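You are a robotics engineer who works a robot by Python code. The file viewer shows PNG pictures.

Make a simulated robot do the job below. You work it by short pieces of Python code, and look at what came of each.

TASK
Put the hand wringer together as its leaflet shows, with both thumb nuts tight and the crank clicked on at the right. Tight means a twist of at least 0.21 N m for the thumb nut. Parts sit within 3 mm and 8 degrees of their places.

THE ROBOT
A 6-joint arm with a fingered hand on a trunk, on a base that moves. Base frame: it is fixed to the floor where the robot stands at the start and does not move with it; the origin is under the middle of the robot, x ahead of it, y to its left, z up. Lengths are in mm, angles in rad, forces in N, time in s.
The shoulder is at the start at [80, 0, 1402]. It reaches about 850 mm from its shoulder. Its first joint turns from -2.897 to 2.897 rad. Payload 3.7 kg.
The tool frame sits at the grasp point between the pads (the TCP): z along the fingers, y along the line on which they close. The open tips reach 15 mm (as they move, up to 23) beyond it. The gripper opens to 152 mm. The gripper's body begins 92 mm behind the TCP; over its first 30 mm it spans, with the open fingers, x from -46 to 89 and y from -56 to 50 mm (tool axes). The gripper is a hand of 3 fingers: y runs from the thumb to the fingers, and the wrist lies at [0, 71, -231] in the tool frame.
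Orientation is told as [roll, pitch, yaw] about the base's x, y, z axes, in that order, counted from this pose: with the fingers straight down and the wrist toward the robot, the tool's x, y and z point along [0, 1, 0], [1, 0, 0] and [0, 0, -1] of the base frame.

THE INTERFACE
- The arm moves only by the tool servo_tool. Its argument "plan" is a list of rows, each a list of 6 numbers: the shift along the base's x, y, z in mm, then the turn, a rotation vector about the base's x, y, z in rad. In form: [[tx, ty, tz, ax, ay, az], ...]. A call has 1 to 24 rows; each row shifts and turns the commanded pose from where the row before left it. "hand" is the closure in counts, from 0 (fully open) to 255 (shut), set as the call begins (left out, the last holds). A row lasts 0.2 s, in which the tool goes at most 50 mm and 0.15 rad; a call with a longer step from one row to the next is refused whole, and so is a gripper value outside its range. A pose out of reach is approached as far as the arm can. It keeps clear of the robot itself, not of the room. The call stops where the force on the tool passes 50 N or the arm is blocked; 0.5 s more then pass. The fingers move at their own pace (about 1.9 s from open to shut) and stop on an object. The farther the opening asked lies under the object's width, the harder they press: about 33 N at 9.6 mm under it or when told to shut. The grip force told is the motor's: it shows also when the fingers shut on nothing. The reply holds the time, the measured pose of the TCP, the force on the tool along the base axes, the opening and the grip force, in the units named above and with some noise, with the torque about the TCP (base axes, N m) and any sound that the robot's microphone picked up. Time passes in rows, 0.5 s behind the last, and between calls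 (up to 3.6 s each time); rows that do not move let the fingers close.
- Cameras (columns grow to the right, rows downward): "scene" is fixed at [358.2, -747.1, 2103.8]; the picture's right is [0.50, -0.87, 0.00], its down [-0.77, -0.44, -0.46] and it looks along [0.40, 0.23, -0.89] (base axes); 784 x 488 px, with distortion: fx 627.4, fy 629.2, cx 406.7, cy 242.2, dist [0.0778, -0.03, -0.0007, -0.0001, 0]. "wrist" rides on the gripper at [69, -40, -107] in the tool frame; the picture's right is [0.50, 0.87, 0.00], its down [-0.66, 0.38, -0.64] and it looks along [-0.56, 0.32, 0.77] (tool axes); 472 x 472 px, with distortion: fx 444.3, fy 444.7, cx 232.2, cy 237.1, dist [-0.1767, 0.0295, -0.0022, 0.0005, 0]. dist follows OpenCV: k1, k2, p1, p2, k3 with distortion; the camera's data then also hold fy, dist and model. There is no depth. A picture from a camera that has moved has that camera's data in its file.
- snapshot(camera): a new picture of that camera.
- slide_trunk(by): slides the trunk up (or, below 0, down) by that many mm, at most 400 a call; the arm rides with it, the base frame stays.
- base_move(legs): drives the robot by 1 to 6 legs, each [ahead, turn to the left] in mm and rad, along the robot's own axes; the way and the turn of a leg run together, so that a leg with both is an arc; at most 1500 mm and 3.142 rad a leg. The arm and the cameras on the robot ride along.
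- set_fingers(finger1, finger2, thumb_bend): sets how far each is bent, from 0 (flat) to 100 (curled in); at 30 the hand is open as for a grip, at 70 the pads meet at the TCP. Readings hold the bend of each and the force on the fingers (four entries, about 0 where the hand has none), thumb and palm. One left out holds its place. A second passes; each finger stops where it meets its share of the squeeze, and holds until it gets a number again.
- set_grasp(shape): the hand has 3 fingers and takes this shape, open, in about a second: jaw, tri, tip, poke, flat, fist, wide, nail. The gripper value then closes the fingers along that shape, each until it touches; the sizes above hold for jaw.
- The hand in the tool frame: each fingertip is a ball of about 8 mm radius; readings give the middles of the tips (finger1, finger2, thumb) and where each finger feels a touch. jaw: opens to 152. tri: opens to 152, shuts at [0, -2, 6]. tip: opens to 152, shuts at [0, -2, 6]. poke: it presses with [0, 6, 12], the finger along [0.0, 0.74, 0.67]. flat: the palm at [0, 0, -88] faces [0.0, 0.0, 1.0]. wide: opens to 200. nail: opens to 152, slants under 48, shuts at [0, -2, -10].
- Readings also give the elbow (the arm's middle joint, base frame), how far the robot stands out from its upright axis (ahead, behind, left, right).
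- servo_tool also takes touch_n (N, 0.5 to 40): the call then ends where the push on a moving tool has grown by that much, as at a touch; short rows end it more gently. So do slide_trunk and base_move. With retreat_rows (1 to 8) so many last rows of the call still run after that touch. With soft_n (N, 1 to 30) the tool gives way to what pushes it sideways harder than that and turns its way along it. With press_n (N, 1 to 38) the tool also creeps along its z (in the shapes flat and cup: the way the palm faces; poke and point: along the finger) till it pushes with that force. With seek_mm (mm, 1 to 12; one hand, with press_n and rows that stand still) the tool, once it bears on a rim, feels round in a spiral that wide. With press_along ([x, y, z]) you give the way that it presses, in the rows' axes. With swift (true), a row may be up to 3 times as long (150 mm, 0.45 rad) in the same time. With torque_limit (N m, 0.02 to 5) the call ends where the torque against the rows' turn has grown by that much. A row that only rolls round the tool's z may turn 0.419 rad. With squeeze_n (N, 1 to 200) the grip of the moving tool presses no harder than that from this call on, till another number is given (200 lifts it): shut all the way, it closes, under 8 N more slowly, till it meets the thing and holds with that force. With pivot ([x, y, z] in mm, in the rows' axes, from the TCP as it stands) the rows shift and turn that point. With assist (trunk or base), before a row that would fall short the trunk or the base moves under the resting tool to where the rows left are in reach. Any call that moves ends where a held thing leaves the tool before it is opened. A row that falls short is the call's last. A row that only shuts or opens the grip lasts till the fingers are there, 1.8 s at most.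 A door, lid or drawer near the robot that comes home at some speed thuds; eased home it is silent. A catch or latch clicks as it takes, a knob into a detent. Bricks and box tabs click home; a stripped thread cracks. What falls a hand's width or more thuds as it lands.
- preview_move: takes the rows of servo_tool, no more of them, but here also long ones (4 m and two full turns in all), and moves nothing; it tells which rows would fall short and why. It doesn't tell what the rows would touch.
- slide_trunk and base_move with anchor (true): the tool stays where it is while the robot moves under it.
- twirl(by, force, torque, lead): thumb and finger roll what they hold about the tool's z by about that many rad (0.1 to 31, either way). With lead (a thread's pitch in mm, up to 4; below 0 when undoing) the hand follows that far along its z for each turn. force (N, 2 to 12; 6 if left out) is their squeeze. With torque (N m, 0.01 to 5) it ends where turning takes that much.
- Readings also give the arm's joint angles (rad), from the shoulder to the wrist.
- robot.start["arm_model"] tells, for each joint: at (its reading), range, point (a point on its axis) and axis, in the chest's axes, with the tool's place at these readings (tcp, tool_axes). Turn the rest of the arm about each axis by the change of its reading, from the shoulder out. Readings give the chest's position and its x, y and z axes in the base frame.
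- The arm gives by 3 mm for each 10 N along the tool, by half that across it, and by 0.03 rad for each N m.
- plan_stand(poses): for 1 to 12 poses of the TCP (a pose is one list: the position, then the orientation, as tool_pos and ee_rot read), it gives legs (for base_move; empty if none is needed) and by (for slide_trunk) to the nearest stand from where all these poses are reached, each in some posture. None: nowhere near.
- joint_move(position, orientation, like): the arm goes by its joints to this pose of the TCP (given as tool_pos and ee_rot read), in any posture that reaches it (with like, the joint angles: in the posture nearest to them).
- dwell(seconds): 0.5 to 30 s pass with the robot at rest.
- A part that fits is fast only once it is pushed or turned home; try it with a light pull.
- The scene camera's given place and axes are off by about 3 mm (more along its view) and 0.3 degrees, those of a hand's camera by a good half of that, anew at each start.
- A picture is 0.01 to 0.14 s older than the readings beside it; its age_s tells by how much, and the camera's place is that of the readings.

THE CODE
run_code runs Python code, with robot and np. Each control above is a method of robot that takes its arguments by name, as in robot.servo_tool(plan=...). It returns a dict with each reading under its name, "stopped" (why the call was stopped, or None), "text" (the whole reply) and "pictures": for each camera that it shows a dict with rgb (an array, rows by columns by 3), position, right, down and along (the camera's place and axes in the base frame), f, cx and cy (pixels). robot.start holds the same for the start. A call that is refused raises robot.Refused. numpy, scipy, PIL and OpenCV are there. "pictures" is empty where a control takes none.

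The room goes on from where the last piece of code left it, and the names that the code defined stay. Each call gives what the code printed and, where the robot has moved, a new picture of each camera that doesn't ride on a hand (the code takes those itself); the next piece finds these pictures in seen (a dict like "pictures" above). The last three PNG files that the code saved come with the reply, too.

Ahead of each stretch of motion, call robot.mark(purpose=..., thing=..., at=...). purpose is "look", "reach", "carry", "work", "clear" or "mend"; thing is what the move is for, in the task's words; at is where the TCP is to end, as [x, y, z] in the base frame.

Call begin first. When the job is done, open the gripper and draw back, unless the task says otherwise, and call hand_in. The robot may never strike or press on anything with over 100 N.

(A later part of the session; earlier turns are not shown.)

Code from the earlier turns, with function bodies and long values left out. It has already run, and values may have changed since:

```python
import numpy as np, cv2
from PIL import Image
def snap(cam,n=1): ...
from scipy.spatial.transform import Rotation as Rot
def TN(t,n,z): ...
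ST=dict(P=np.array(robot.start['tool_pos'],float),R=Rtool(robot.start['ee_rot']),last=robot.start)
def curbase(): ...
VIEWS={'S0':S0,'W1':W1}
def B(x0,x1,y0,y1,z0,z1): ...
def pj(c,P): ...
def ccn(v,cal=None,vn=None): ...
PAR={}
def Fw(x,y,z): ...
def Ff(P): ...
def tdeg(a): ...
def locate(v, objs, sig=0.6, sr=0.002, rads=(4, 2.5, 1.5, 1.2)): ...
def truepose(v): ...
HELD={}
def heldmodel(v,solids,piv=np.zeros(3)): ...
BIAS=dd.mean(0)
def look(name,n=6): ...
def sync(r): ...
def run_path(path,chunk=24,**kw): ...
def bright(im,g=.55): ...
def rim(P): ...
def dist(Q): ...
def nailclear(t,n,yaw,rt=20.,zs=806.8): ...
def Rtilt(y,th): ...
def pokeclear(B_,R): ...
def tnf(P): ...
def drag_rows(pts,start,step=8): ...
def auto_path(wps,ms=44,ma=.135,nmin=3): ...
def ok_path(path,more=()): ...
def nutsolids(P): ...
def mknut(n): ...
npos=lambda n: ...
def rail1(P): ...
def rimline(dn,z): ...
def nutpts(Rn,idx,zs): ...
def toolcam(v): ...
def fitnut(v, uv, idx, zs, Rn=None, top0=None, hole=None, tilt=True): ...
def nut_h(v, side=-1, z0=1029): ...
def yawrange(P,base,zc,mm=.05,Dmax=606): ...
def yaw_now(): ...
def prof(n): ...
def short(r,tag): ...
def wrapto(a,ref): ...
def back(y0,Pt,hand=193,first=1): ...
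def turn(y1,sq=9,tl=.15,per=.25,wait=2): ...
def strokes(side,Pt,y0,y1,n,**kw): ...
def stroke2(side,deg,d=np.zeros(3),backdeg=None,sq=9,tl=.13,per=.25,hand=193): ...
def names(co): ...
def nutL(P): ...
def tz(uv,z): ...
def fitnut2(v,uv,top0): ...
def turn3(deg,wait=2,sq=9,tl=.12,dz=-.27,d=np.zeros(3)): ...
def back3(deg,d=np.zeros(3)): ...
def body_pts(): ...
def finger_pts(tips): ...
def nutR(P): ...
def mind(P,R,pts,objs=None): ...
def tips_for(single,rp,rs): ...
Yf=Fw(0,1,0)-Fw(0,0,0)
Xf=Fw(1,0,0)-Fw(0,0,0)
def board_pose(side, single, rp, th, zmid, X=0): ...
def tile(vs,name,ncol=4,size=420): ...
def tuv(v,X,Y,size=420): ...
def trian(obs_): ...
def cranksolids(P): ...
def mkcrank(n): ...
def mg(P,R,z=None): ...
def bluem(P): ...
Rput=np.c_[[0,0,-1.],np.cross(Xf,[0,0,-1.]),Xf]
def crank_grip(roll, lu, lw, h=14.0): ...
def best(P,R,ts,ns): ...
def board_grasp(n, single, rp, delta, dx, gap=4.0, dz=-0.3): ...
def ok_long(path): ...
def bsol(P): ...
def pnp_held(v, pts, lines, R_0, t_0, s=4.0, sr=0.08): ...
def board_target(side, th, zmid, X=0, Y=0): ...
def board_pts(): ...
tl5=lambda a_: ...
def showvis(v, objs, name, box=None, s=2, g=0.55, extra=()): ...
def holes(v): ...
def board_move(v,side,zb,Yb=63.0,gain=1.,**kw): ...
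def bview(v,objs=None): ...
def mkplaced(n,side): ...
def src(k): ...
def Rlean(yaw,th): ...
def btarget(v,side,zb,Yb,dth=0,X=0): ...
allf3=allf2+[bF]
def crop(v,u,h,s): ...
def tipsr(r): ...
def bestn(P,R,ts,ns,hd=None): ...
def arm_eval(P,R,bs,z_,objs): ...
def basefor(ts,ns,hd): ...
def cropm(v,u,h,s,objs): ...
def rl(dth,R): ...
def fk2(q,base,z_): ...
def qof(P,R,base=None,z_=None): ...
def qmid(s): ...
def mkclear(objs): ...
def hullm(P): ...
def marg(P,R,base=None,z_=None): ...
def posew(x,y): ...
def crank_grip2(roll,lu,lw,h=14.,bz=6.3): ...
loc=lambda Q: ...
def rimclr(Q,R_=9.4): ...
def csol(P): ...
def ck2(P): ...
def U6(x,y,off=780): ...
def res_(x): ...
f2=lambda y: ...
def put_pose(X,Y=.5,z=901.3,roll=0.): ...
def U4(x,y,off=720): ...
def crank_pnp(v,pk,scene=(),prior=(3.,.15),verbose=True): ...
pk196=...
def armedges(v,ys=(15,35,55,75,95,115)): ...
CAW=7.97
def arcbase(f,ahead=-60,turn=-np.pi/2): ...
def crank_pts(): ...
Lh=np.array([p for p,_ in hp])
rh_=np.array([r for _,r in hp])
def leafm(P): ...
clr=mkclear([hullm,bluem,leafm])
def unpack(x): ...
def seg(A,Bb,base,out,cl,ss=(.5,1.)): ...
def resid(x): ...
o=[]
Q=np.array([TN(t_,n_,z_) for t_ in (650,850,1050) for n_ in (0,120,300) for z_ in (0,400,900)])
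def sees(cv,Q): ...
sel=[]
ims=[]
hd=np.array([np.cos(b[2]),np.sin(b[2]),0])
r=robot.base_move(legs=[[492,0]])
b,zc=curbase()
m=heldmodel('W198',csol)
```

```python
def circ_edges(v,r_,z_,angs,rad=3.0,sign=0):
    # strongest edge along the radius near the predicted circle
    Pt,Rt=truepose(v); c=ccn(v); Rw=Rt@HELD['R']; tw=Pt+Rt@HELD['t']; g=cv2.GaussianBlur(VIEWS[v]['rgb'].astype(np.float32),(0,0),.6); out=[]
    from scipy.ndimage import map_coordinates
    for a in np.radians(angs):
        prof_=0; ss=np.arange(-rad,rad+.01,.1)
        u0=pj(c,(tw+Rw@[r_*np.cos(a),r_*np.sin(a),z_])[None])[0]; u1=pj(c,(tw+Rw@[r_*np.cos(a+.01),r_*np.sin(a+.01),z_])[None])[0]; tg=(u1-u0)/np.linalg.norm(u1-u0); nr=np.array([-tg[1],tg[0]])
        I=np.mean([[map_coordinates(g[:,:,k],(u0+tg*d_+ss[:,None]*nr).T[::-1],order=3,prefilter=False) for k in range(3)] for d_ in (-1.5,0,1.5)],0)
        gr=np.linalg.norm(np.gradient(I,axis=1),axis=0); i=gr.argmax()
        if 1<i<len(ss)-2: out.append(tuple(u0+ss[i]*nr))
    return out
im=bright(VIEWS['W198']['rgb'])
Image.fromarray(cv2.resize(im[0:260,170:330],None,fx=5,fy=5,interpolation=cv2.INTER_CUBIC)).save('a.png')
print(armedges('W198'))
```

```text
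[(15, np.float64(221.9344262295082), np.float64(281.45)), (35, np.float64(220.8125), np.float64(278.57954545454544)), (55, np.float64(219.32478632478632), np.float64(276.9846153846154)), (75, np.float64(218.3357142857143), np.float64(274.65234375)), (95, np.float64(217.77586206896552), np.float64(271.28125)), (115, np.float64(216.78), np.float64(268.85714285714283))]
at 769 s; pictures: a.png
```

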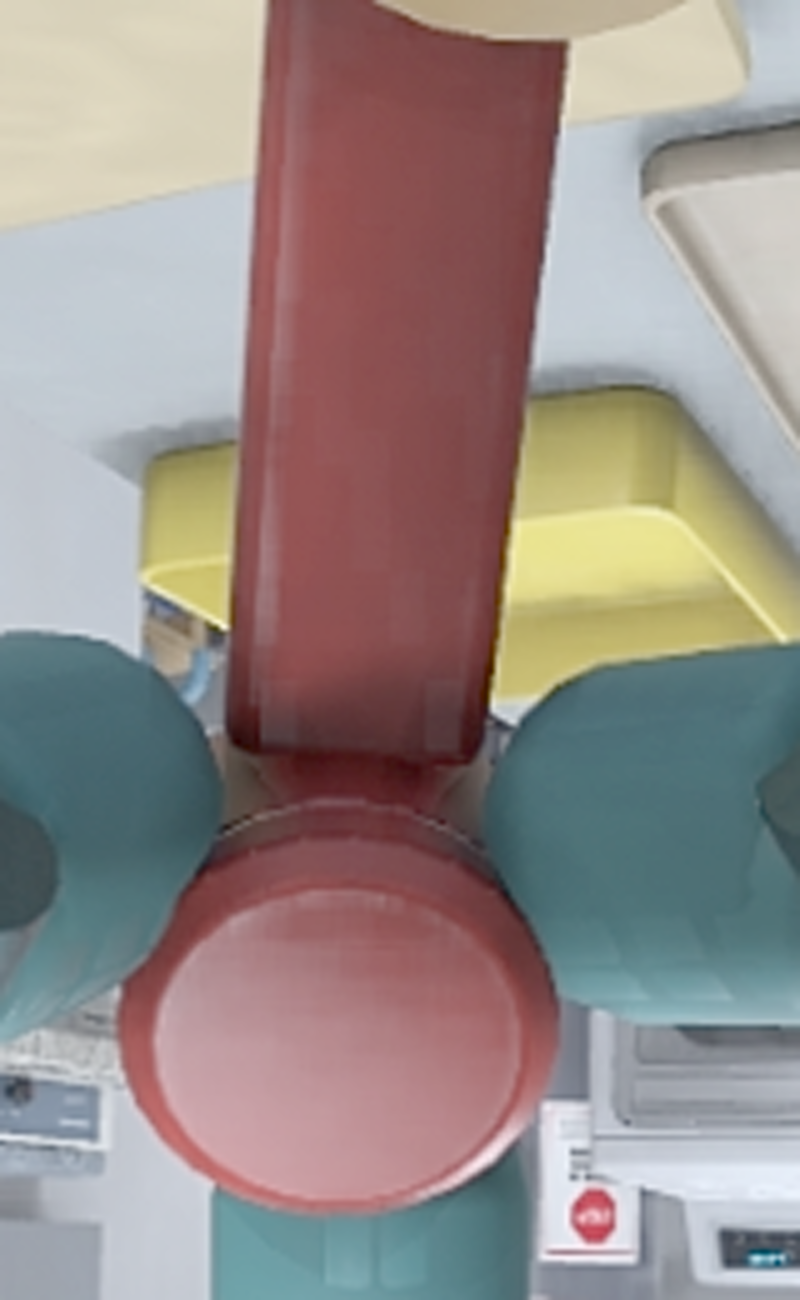

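```python
from scipy.ndimage import map_coordinates
def armedges(v,ys=(15,35,55,75,95,115)):
    g=VIEWS[v]['rgb'].astype(float); red=g[:,:,0]-g[:,:,1]; Y=g@[.3,.59,.11]; E=[]
    Pt,Rt=truepose(v); c=ccn(v); Rw=Rt@HELD['R']; tw=Pt+Rt@HELD['t']
    for y in ys:
        e=[]
        for sg in (1,-1):
            U=pj(c,np.array([tw+Rw@[x_,sg*CAW,6.7] for x_ in np.linspace(10,75,30)])); o=np.argsort(U[:,1]); x0=np.interp(y,U[o,1],U[o,0]); sl=(np.interp(y+3,U[o,1],U[o,0])-np.interp(y-3,U[o,1],U[o,0]))/6
            ss=np.arange(-ARAD,ARAD+.01,.1); pr=np.mean([map_coordinates(g[:,:,1],[np.full(len(ss),y+k),x0+sl*k+ss],order=3) for k in (-2,-1,0,1,2)],0)
            gr=np.abs(np.gradient(pr)); e.append(x0+ss[gr.argmax()])
        E.append((y,e[0],e[1]))
    return E
def U5(x,y): return (170+(x+.5)/5-.5,(y+.5)/5-.5)
ARAD=6
pk198=dict(top=[U5(*p) for p in [(153,1040),(523,1045),(340,886),(340,1200)]],out=[U5(*p) for p in [(118,1025),(558,1030),(345,835),(340,1216)]],seam=[U5(345,801)],end=[U5(355,755)],handle=[U5(*p) for p in [(378,2),(460,33),(530,41),(600,34),(683,2)]])
H196=dict(R=HELD['R'].copy(),t=HELD['t'].copy())
ARAD=2.5; print(np.round(armedges('W196'),1).tolist()); print(crank_pnp('W196',pk196).round(1))
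ARAD=6; print(np.round(armedges('W198'),1).tolist())
print(crank_pnp('W198',{k:pk198[k] for k in pk198 if k!='handle'}).round(1))
ARAD=2.5; print(crank_pnp('W198',pk198).round(1))
m=heldmodel('W198',csol); showvis('W198',[m],'a.png',box=(150,0,330,260),s=4)
VIEWS['S13']=snap('scene',8); showvis('S13',[m],'b.png',box=(480,160,560,240),s=10,g=.8)
```

```text
[[15.0, 218.6, 278.7], [35.0, 217.7, 277.0], [55.0, 217.2, 274.8], [75.0, 216.3, 272.7], [95.0, 215.1, 270.7], [115.0, 214.4, 268.7]]
W196 cost 4.7 t [-4.    0.28 14.5 ] turn since pick (crank axes, deg) [-0.6 -3.9 -0.6] sd [0.18 0.12 0.27] [0.6 0.4 0.2]
[ 0.7  1.1 -0.6  0.6  0.7  0.   0.7 -0.9 -1.3  0.6  0.4 -0.7 -0.9 -0.  -0.6 -0.  -0.5  0.1  0.4  0.5  0.5  0.7  0.  -0.1 -0.2  0.   0.   0.  -0.1  0.  -0. ]
[[15.0, 221.8, 282.7], [35.0, 220.6, 280.3], [55.0, 219.4, 277.8], [75.0, 218.3, 275.5], [95.0, 217.3, 273.0], [115.0, 215.6, 270.7]]
W198 cost 5.2 t [-3.31 -0.29 14.94] turn since pick (crank axes, deg) [ 2.6 -6.1 -1.3] sd [0.19 0.13 0.3 ] [0.6 0.5 0.2]
[-0.4 -0.7 -1.  -1.5  0.3  0.6  0.4  1.6 -0.2  0.2  0.2 -0.1 -0.4 -0.9  0.5 -0.3 -0.   0.2  0.2  0.4  0.1  1.2  0.2  0.1  0.1  0.4  0.1  0.1]
W198 cost 7.0 t [-3.31 -0.27 14.68] turn since pick (crank axes, deg) [ 2.5 -5.5 -1.3] sd [0.18 0.12 0.27] [0.5 0.3 0.2]
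[-0.6 -0.8 -1.8 -2.1  0.1  0.4 -0.3  0.7 -0.6  0.3  0.3  0.1 -0.2 -0.8  0.6 -0.6 -0.2  0.1  0.2  0.3  0.   1.1 -0.4 -0.4 -0.5 -0.4 -0.5  0.  -0.  -0.1 -0.  -0.1 -0. ]
at 769 s; pictures: a.png, b.png
```

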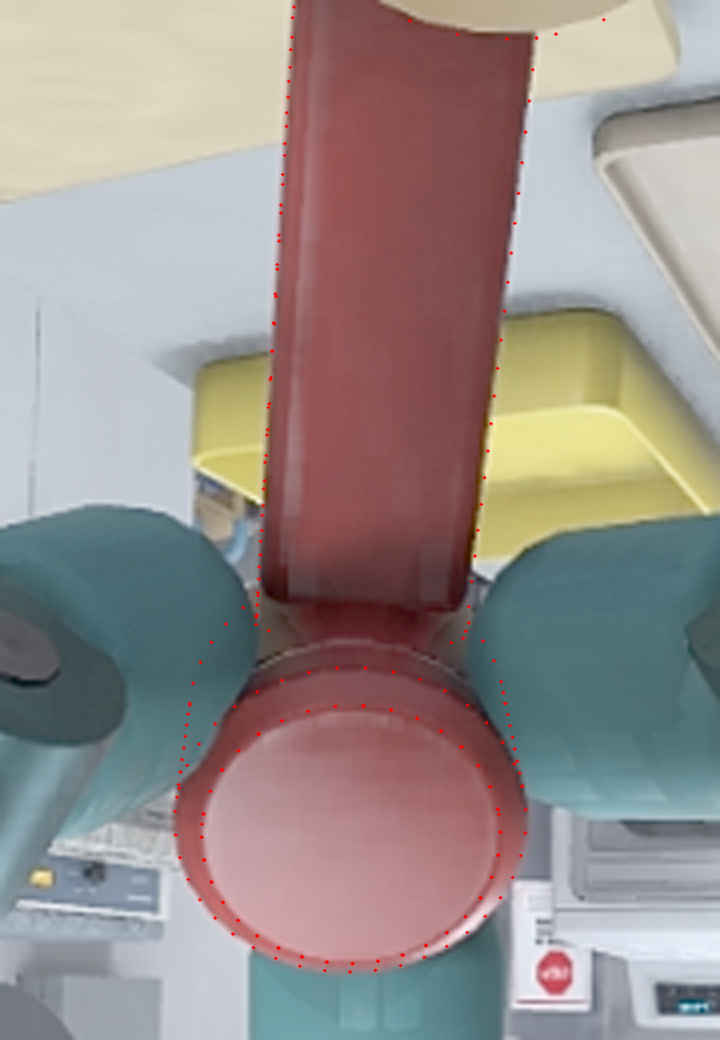

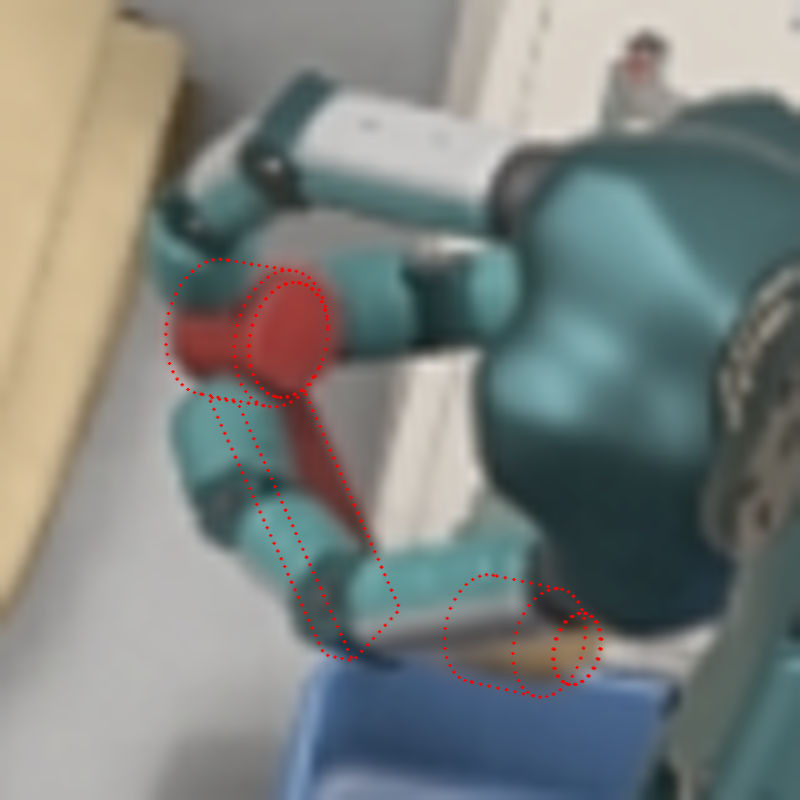

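```python
PAR.update(cbw=10.,cbh=10.,cb0=-20.,cb1=0.)
def camm(v):
    def m(P):
        c=ccn(v); return [B(-P['cbw'],P['cbw'],-P['cbh'],P['cbh'],P['cb0'],P['cb1'])],np.c_[c['right'],c['down'],c['along']],c['position']
    return m
ims=[]
for sv,wv in (('S12','W196'),('S11','W189')):
    u=pj(ccn(sv),ccn(wv)['position'][None])[0].astype(int); ims.append(showvis(sv,[camm(wv)],None,box=(u[0]-20,u[1]-20,u[0]+20,u[1]+20),s=18,g=.6))
Image.fromarray(np.hstack(ims)).save('a.png')
showvis('S11',[bluem],'b.png',box=(470,200,740,420),s=5,g=.9)
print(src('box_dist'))
```

```text
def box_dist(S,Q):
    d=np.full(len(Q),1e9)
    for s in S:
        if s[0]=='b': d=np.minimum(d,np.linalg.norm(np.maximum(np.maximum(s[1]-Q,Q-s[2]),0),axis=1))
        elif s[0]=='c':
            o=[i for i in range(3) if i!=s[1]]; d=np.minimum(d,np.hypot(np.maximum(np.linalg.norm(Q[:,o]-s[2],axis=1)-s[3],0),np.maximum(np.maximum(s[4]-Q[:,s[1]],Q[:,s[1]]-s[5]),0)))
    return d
at 769 s; pictures: a.png, b.png
```

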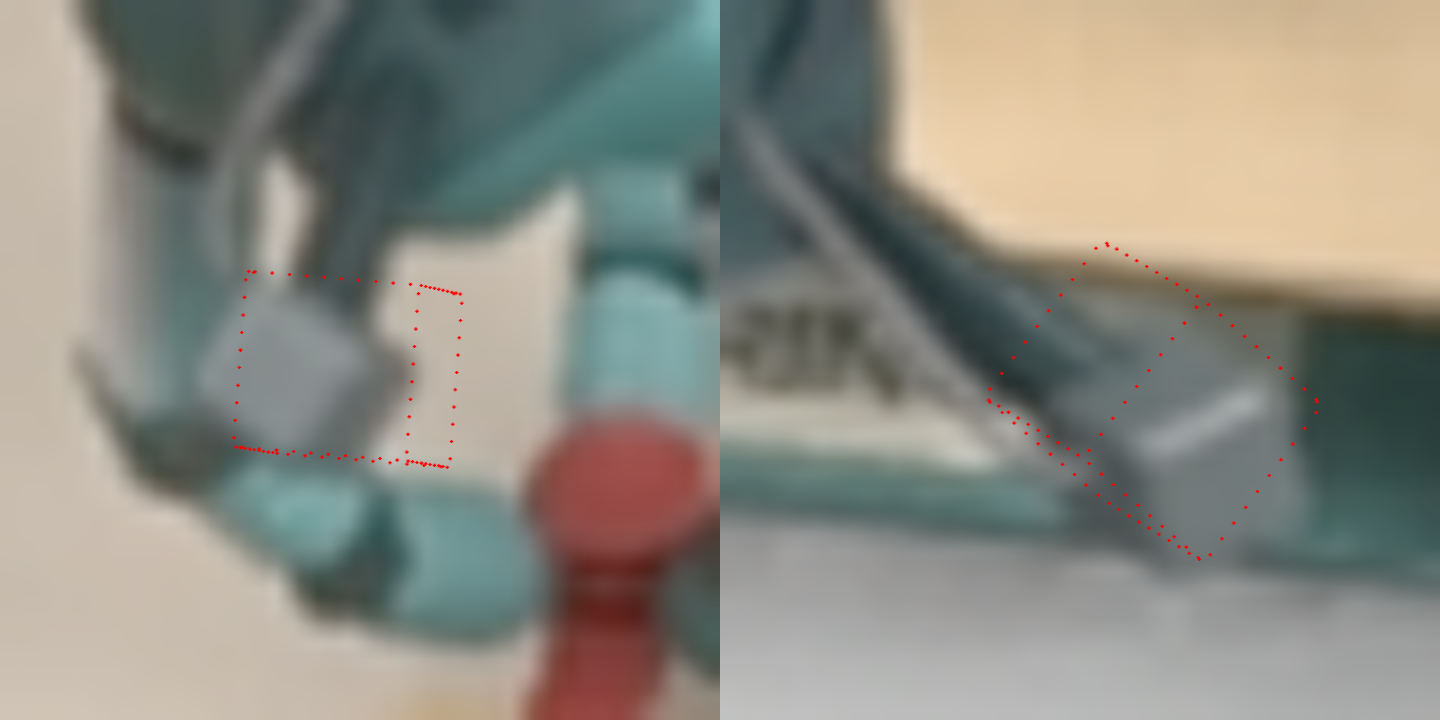

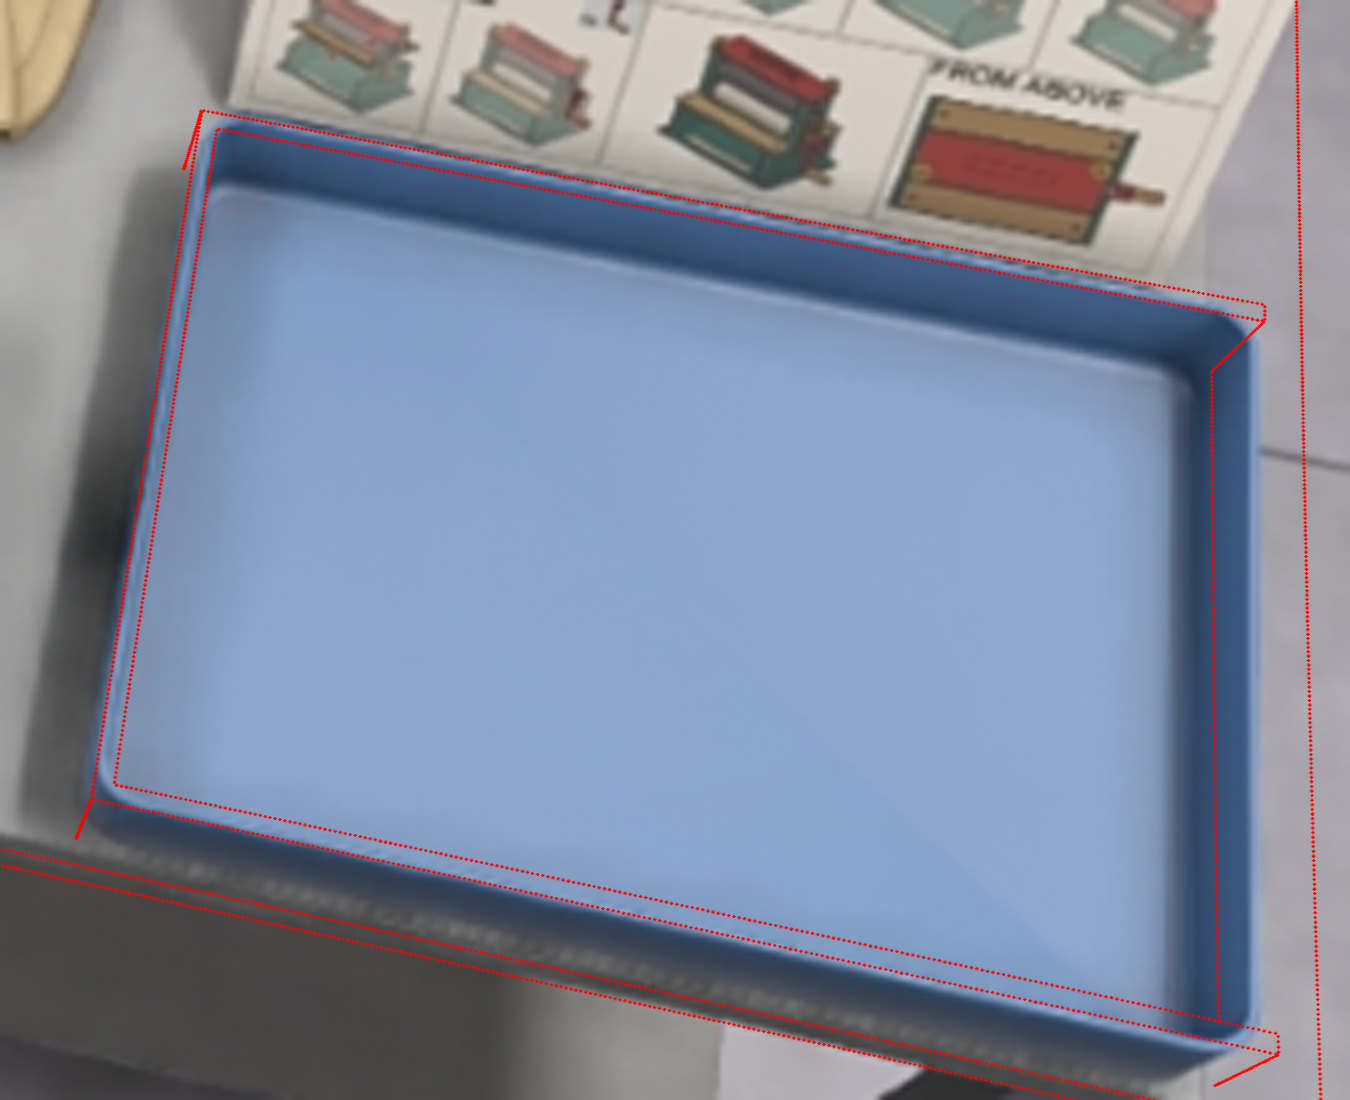

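```python
ca_=np.array([-.56,.32,.77]); ca_/=np.linalg.norm(ca_); cr_=np.array([.5,.866,0]); cd_=np.cross(ca_,cr_); co_=np.array([69,-40,-107.])
def cam_pts(): return [(co_+ca_*d_+12*(np.cos(a)*cr_+np.sin(a)*cd_),0.) for d_ in (-22,-4) for a in np.radians(np.arange(15,375,90))]+[(co_+ca_*-13+(np.array([38,-22,-125.])-co_-ca_*-13)*s,6.) for s in (.3,.6,1.)]
tips=np.array(ST['last']['fingertips'])
def drawpts(sv,P,R,pts,box,s):
    im=showvis(sv,[],None,box=box,s=s,g=.8); c=ccn(sv)
    for p,rad in pts:
        Q=P+R@p; u=(pj(c,Q[None])[0]-box[:2]+.5)*s-.5; d=(Q-c['position'])@c['along']; cv2.circle(im,(int(u[0]),int(u[1])),max(2,int(rad/d*628*s)),(255,0,0),1,cv2.LINE_AA)
    return im
Pt,Rt=truepose('W198'); im1=drawpts('S13',Pt,Rt,finger_pts(tips)+body_pts()[:-4]+cam_pts(),(480,160,560,240),10)
Pt,Rt=truepose('W196'); im2=drawpts('S12',Pt,Rt,finger_pts(tips)+body_pts()[:-4]+cam_pts(),(265,150,345,230),10)
Image.fromarray(np.hstack([im1,im2])).save('a.png')
def put_pose(X,Y=.5,z=901.3,roll=0.,up=0.):
    Rc_=Rot.from_rotvec(np.radians(roll)*Xf).as_matrix()@Rput; R=Rot.from_rotvec(-np.radians(up)*Yf).as_matrix()@Rc_@HELD['R'].T; return Fw(X,Y,z)-R@HELD['t'],R
for ro in (-30,-20,-10,0,10,20,30):
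    o=''
    for X_,up in ((150,0),(141,0),(134,0),(134,4)):
        Pp,Rp=put_pose(X_,roll=ro,up=up); o+=' | X%d up%d cam %.0f body %.0f fing %.0f'%(X_,up,mind(Pp,Rp,cam_pts(),[bluem])[0],mind(Pp,Rp,body_pts()[:-4],[bluem])[0],mind(Pp,Rp,finger_pts(tips),[bluem])[0])
    Pp,Rp=put_pose(140,roll=ro)
    print(ro,o,'| camz %.0f'%(Pp+Rp@co_)[2],[round(marg(Pp,Rp,b,z_),2) for z_ in (1230,1265,1300)])
```

```text
-30  | X150 up0 cam 13 body 23 fing -6 | X141 up0 cam 13 body 15 fing -5 | X134 up0 cam 13 body 9 fing -3 | X134 up4 cam 23 body 16 fing 3 | camz 839 [np.float64(0.2), np.float64(0.28), np.float64(0.33)]
-20  | X150 up0 cam 7 body 24 fing -1 | X141 up0 cam 7 body 16 fing 0 | X134 up0 cam 7 body 10 fing 2 | X134 up4 cam 17 body 17 fing 8 | camz 835 [np.float64(0.29), np.float64(0.35), np.float64(0.38)]
-10  | X150 up0 cam 3 body 25 fing 5 | X141 up0 cam 3 body 17 fing 6 | X134 up0 cam 3 body 11 fing 8 | X134 up4 cam 13 body 18 fing 14 | camz 832 [np.float64(0.37), np.float64(0.41), np.float64(0.28)]
0  | X150 up0 cam 2 body 25 fing 8 | X141 up0 cam 2 body 17 fing 9 | X134 up0 cam 2 body 11 fing 9 | X134 up4 cam 12 body 18 fing 15 | camz 832 [np.float64(0.38), np.float64(0.26), np.float64(0.12)]
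10  | X150 up0 cam 4 body 26 fing 1 | X141 up0 cam 4 body 17 fing 2 | X134 up0 cam 4 body 12 fing 2 | X134 up4 cam 14 body 19 fing 8 | camz 834 [np.float64(0.21), np.float64(0.08), np.float64(-0.06)]
20  | X150 up0 cam 9 body 26 fing -5 | X141 up0 cam 9 body 17 fing -4 | X134 up0 cam 9 body 11 fing -3 | X134 up4 cam 19 body 18 fing 2 | camz 838 [np.float64(0.03), np.float64(-0.1), np.float64(-0.02)]
30  | X150 up0 cam 16 body 26 fing -10 | X141 up0 cam 16 body 17 fing -9 | X134 up0 cam 16 body 11 fing -8 | X134 up4 cam 25 body 17 fing -3 | camz 844 [np.float64(-0.12), np.float64(0.02), np.float64(0.19)]
at 769 s; pictures: a.png
```

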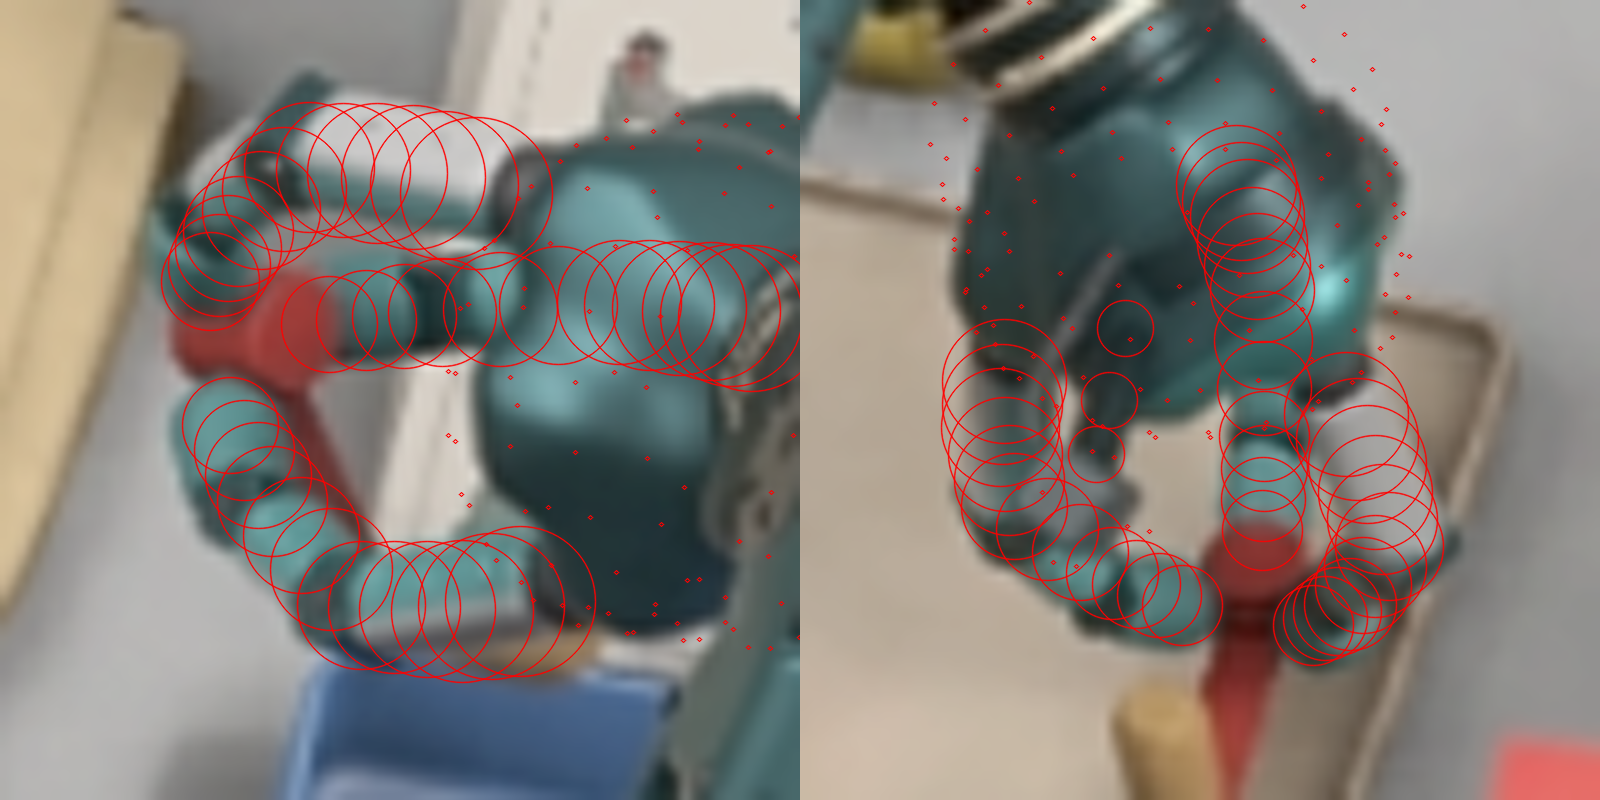

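```python
b,zc=curbase(); RO,UP=-6,1.5; DZ=95.
ob=allf3+[bluem,leafm]
def allpts(): return body_pts()[:-4]+body_pts()[-2:]+cam_pts()+finger_pts(tips)+crank_pts()
Ph,Rh=put_pose(157,Y=20,z=937+DZ,roll=RO,up=UP)
Pm=(ST['P']+Ph)/2+[0,0,6]+6*Xf; Rm_=Rot.from_rotvec(.55*Rot.from_matrix(Rh@ST['R'].T).as_rotvec()).as_matrix()@ST['R']
path=auto_path([(Pm,Rm_),(Ph,Rh)],ms=30,ma=.1); print(len(path),[(round(marg(P,R),2),round(mind(P,R,allpts(),ob)[0])) for P,R in path])
print('slide',[round(mind(Ph-[0,0,d_],Rh,allpts(),allf3+[bluem])[0]) for d_ in range(0,100,12)],'final',marg(*put_pose(134,roll=RO,up=UP),b,zc-DZ),marg(*put_pose(134,roll=0,up=4),b,zc-DZ),arm_eval(*put_pose(134,roll=RO,up=UP),b,zc-DZ,[bluem])[4])
assert ok_path(path)
robot.mark(purpose='carry',thing='crank',at=(Ph-[0,0,DZ]).round().tolist())
r=run_path(path); short(r,'hover'); print(r['joint angles'],r.get('touch'))
look('W199'); m=heldmodel('W199',csol); showvis('W199',allf3+[m],'a.png',s=2)
```

```text
12 [(np.float64(0.38), 44), (np.float64(0.38), 46), (np.float64(0.39), 50), (np.float64(0.41), 56), (np.float64(0.41), 62), (np.float64(0.42), 68), (np.float64(0.42), 64), (np.float64(0.42), 54), (np.float64(0.41), 44), (np.float64(0.41), 37), (np.float64(0.4), 33), (np.float64(0.4), 32)]
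slide [32, 31, 28, 18, 11, 9, 10, 11, 8] final 0.4032471224429379 0.3255262814431923 58.74707775596096
  row 24 err [ 1.3 -2.1 -0. ] F [-1.1, 0.4, -1.7] fingers [6.8, 11.2, 0.1, 0.0, 13.1, 0.0] [[10.2, 5.7, 2.1], [-11.2, 3.3, 3.6], [0.1, -14.9, 2.9]]
hover t772 P [ 173.4   17.8 1031.3] yaw-180 F [-1.1, 0.4, -1.7] T [0.01, 0.03, -0.03] gap 29.8 ff [6.8, 11.2, 13.1]  
[-1.101, 0.525, 0.0, 1.276, 1.117, -1.609, -2.548] [[10.2, 5.7, 2.1], [-11.2, 3.3, 3.6], [0.1, -14.9, 2.9]]
at 772 s; pictures: scene, a.png
```

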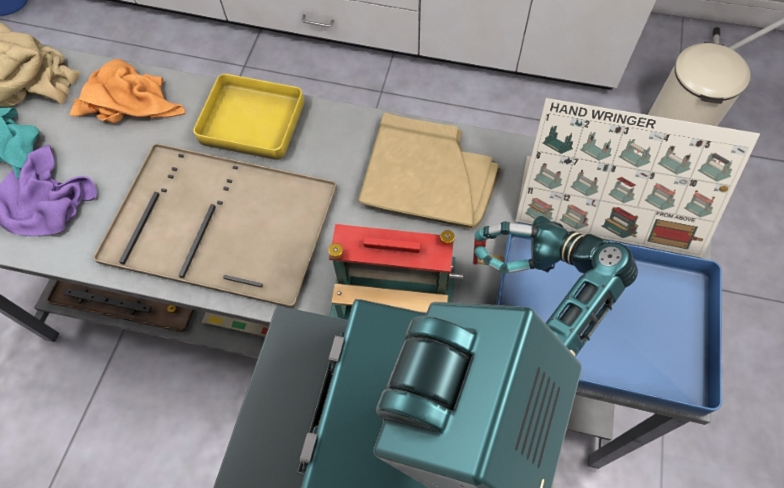

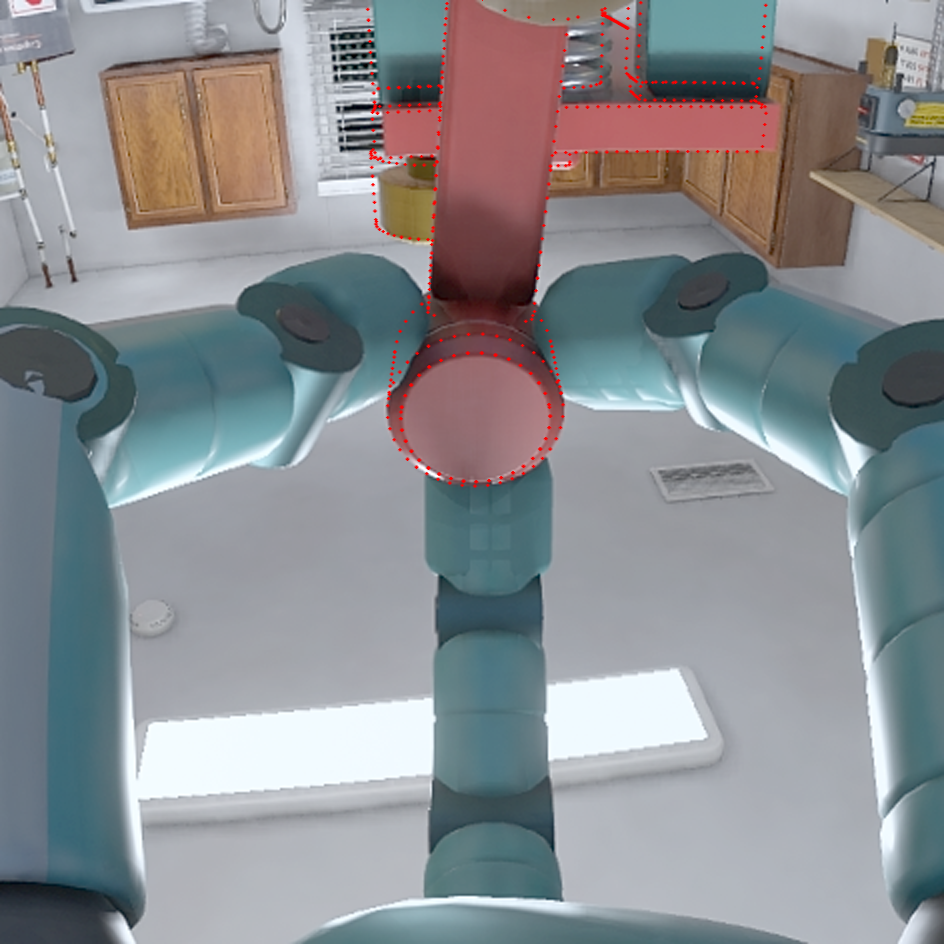

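```python
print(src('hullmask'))
def cmask(v):
    VIEWS[v]['mask']=[[(208,0),(330,0),(330,18),(292,20),(285,160),(290,250),(185,250),(205,150)]]
cmask('W199'); Pt,Rt=locate('W199',allf3,sig=2.5,sr=.005,rads=(9,6,4,2.5,1.5,1.2)); 
def hubrep(v):
    Pt,Rt=truepose(v); Rw=Rt@HELD['R']; tw=Pt+Rt@HELD['t']; ax=Rw[:,2]
    print(v,'hub face',Ff(tw).round(2),'axis yaw %.1f pitch %.1f roll %.1f'%(np.degrees(np.arcsin(ax@Yf)),np.degrees(np.arcsin(ax[2])),np.degrees(np.arcsin(Rw[:,0]@Yf))),'| kin-vis',((np.array(VIEWS[v]['raw'][2])+BIAS-Pt)@np.c_[Xf,Yf,[0,0,1]]).round(1)); return Ff(tw)
hubrep('W199')
showvis('W199',allf3,'a.png',box=(150,0,420,140),s=5)
VIEWS['S14']=snap('scene',8); showvis('S14',[heldmodel('W199',csol),bluem]+allf3,'b.png',box=(430,210,560,310),s=10,g=.8)
print('slide',[round(mind(Pt-[0,0,d_],Rt,allpts(),allf3+[bluem])[0]) for d_ in range(0,100,12)])
```

```text
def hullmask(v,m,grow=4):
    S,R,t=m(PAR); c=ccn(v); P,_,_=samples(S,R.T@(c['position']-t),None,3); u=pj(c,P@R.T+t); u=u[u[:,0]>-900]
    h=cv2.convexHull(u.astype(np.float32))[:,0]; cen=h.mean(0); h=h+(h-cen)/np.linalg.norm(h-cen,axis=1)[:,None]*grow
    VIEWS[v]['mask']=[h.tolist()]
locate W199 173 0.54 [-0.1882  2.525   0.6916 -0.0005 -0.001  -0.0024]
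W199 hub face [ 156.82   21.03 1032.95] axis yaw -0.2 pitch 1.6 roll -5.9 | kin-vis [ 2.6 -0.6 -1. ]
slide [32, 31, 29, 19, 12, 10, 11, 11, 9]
at 772 s; pictures: a.png, b.png
```

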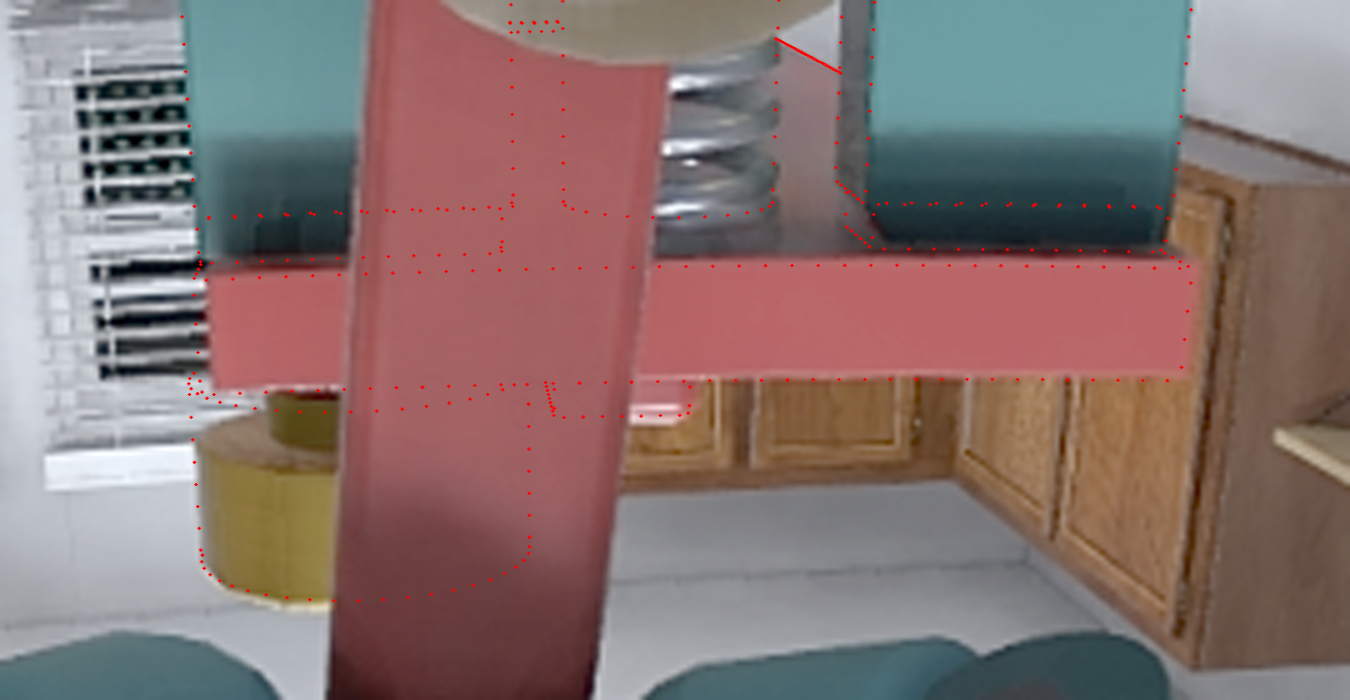

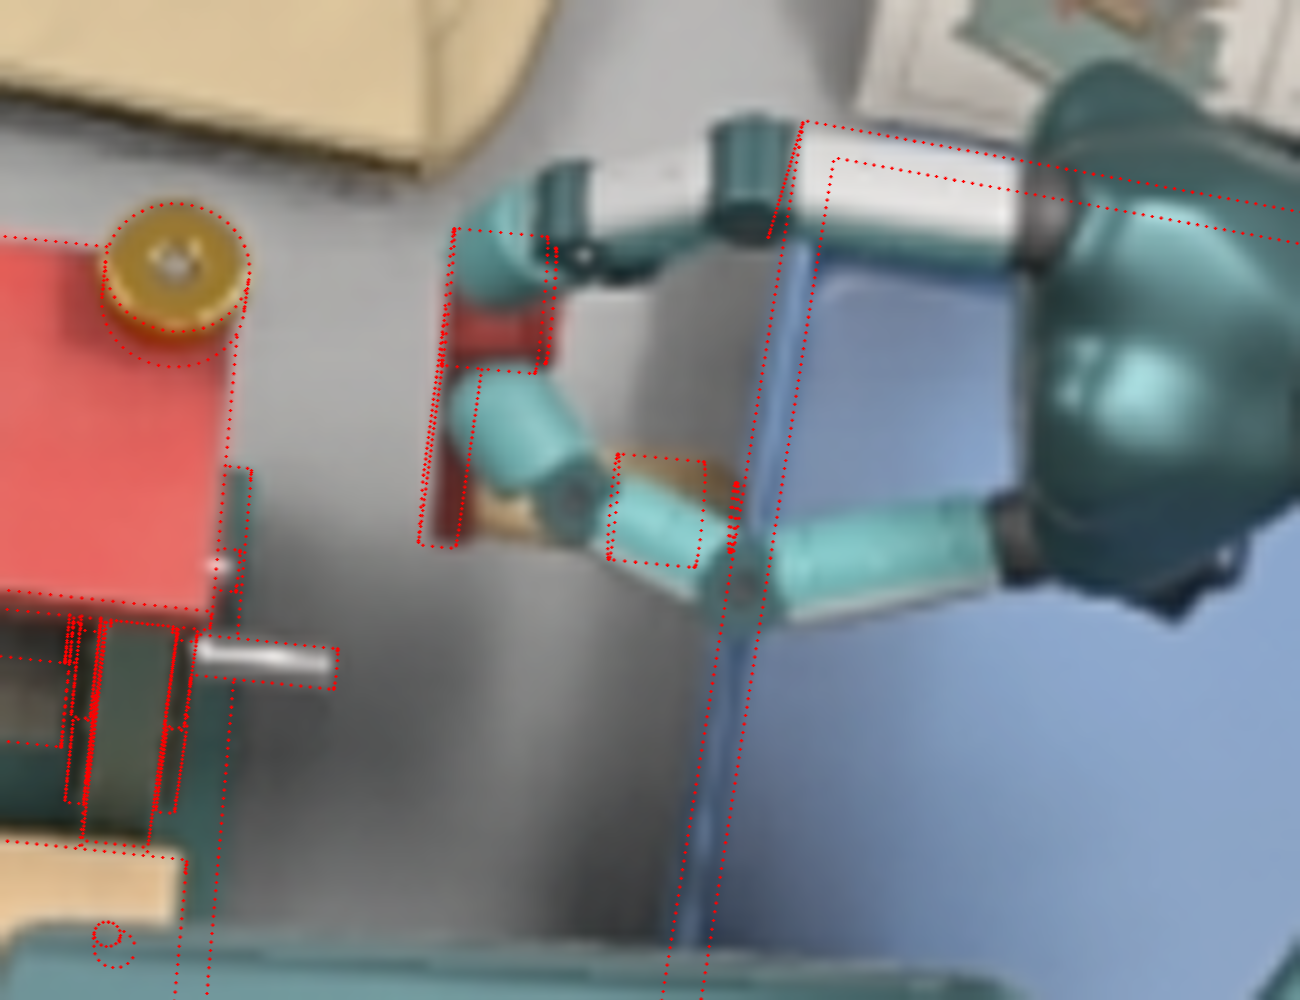

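```python
r=robot.slide_trunk(by=-96,touch_n=3.5); sync(r); short(r,'trunk'); print(r['joint angles'],r['chest position'],r.get('touch'))
b,zc=curbase()
look('W200',8); cmask('W200'); Pt,Rt=locate('W200',allf3,sig=2.,sr=.004,rads=(9,6,4,2.5,1.5,1.2)); hubrep('W200')
m=heldmodel('W200',csol); showvis('W200',allf3+[m],'a.png',s=2)
VIEWS['S15']=snap('scene',8); showvis('S15',[m,bluem]+allf3,'b.png',box=(430,220,560,320),s=10,g=.8)
```

```text
trunk t779 P [172.1  17.3 935.1] yaw-180 F [-0.1, 0.2, -0.9] T [0.02, 0.0, -0.01] gap 29.5 ff [6.5, 11.2, 13.1]  
[-1.103, 0.525, 0.0, 1.272, 1.117, -1.607, -2.55] [461.1, -678.2, 1256.7] [[9.8, 5.0, 2.4], [-11.1, 3.8, 3.5], [-0.2, -15.2, 2.6]]
locate W200 388 0.39 [-0.8958  2.3558  1.2734 -0.0049  0.0088 -0.0014]
W200 hub face [155.9   21.22 937.12] axis yaw -0.1 pitch 1.7 roll -6.6 | kin-vis [ 2.2 -1.3 -1.4]
at 779 s; pictures: scene, a.png, b.png
```

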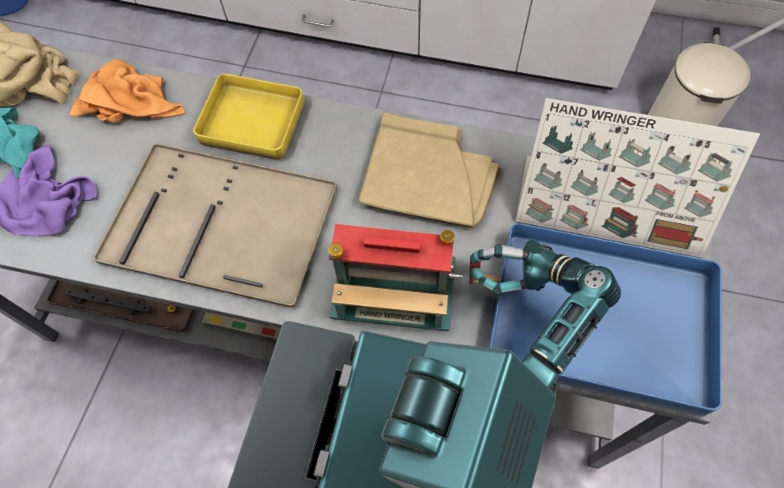

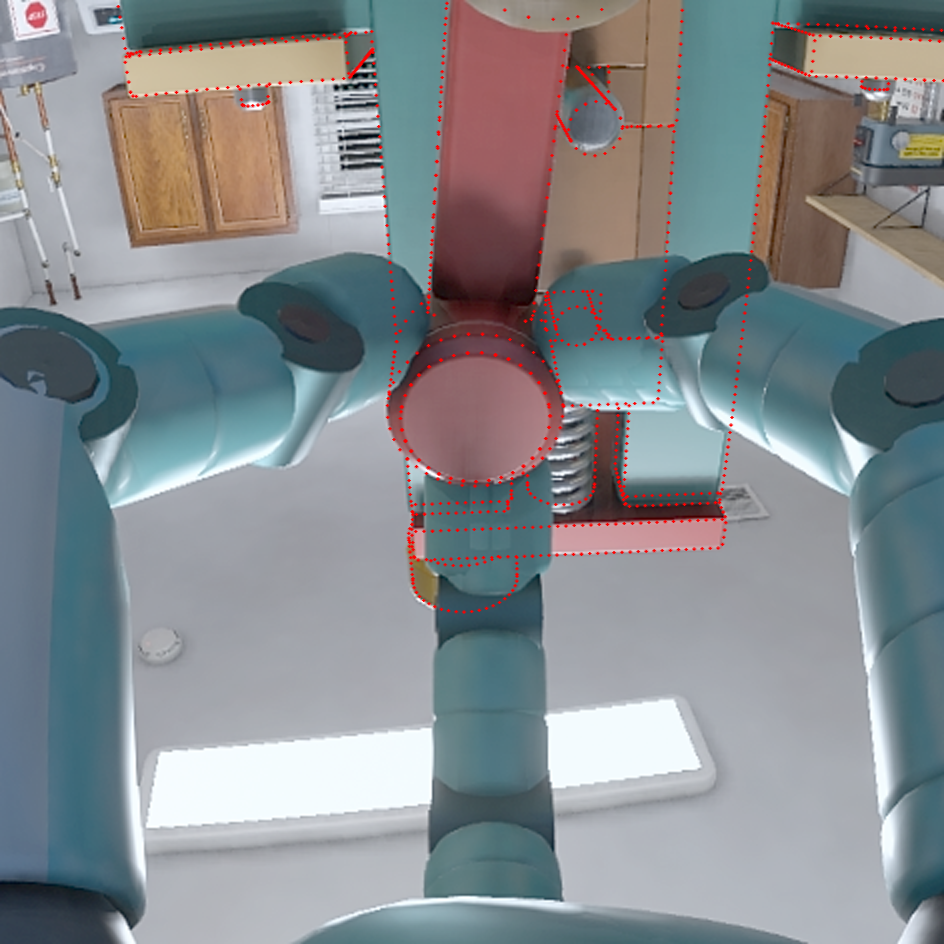

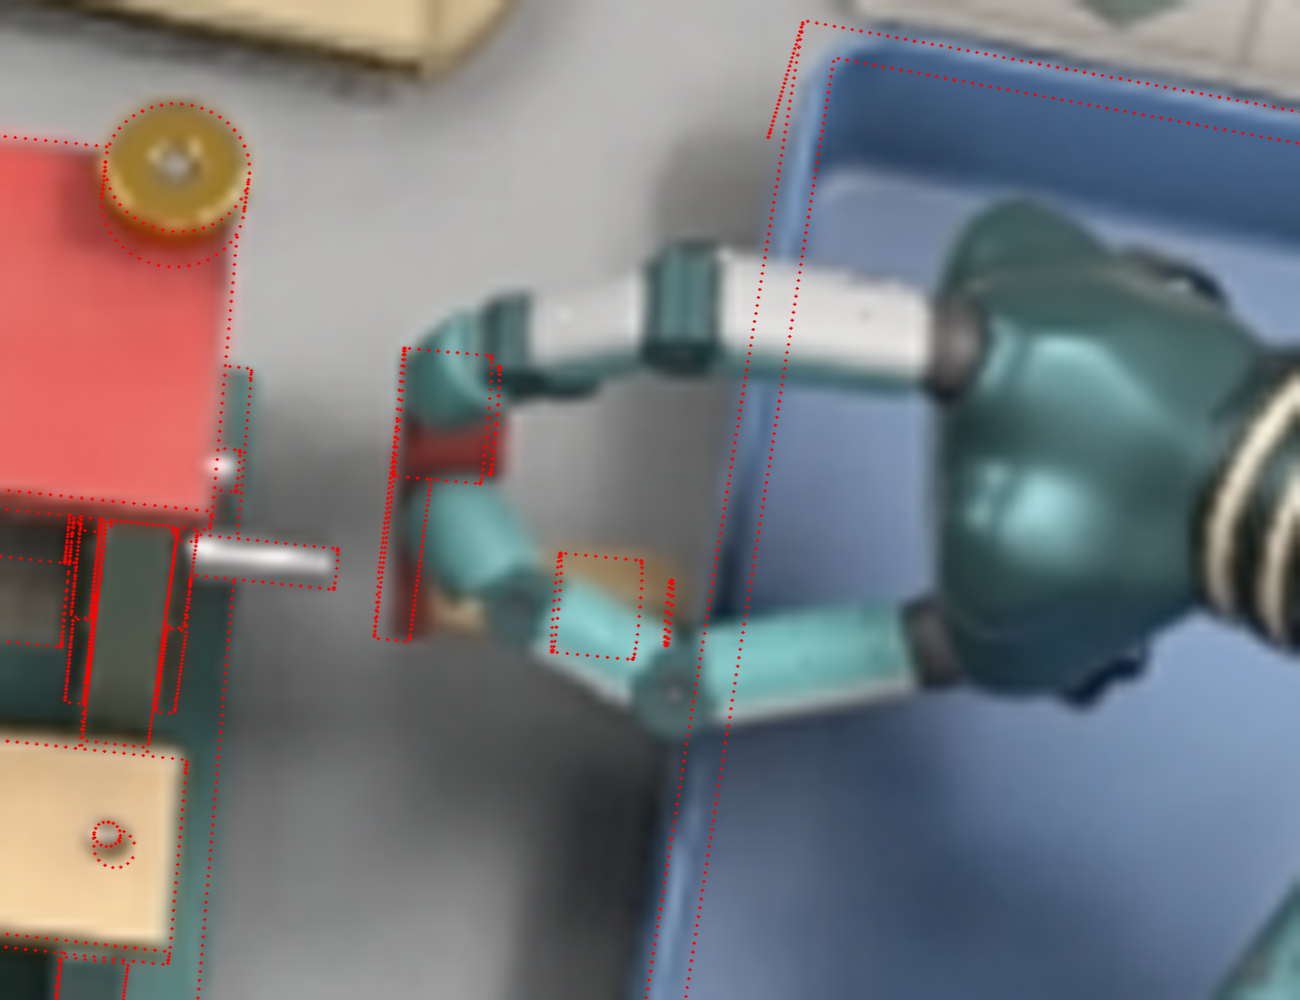

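```python
im=bright(VIEWS['W200']['rgb'])
Image.fromarray(cv2.resize(im[0:260,170:330],None,fx=5,fy=5,interpolation=cv2.INTER_CUBIC)).save('a.png')
Image.fromarray(cv2.resize(im[20:100,260:340],None,fx=12,fy=12,interpolation=cv2.INTER_CUBIC)).save('b.png')
```

```text
at 779 s; pictures: a.png, b.png
```

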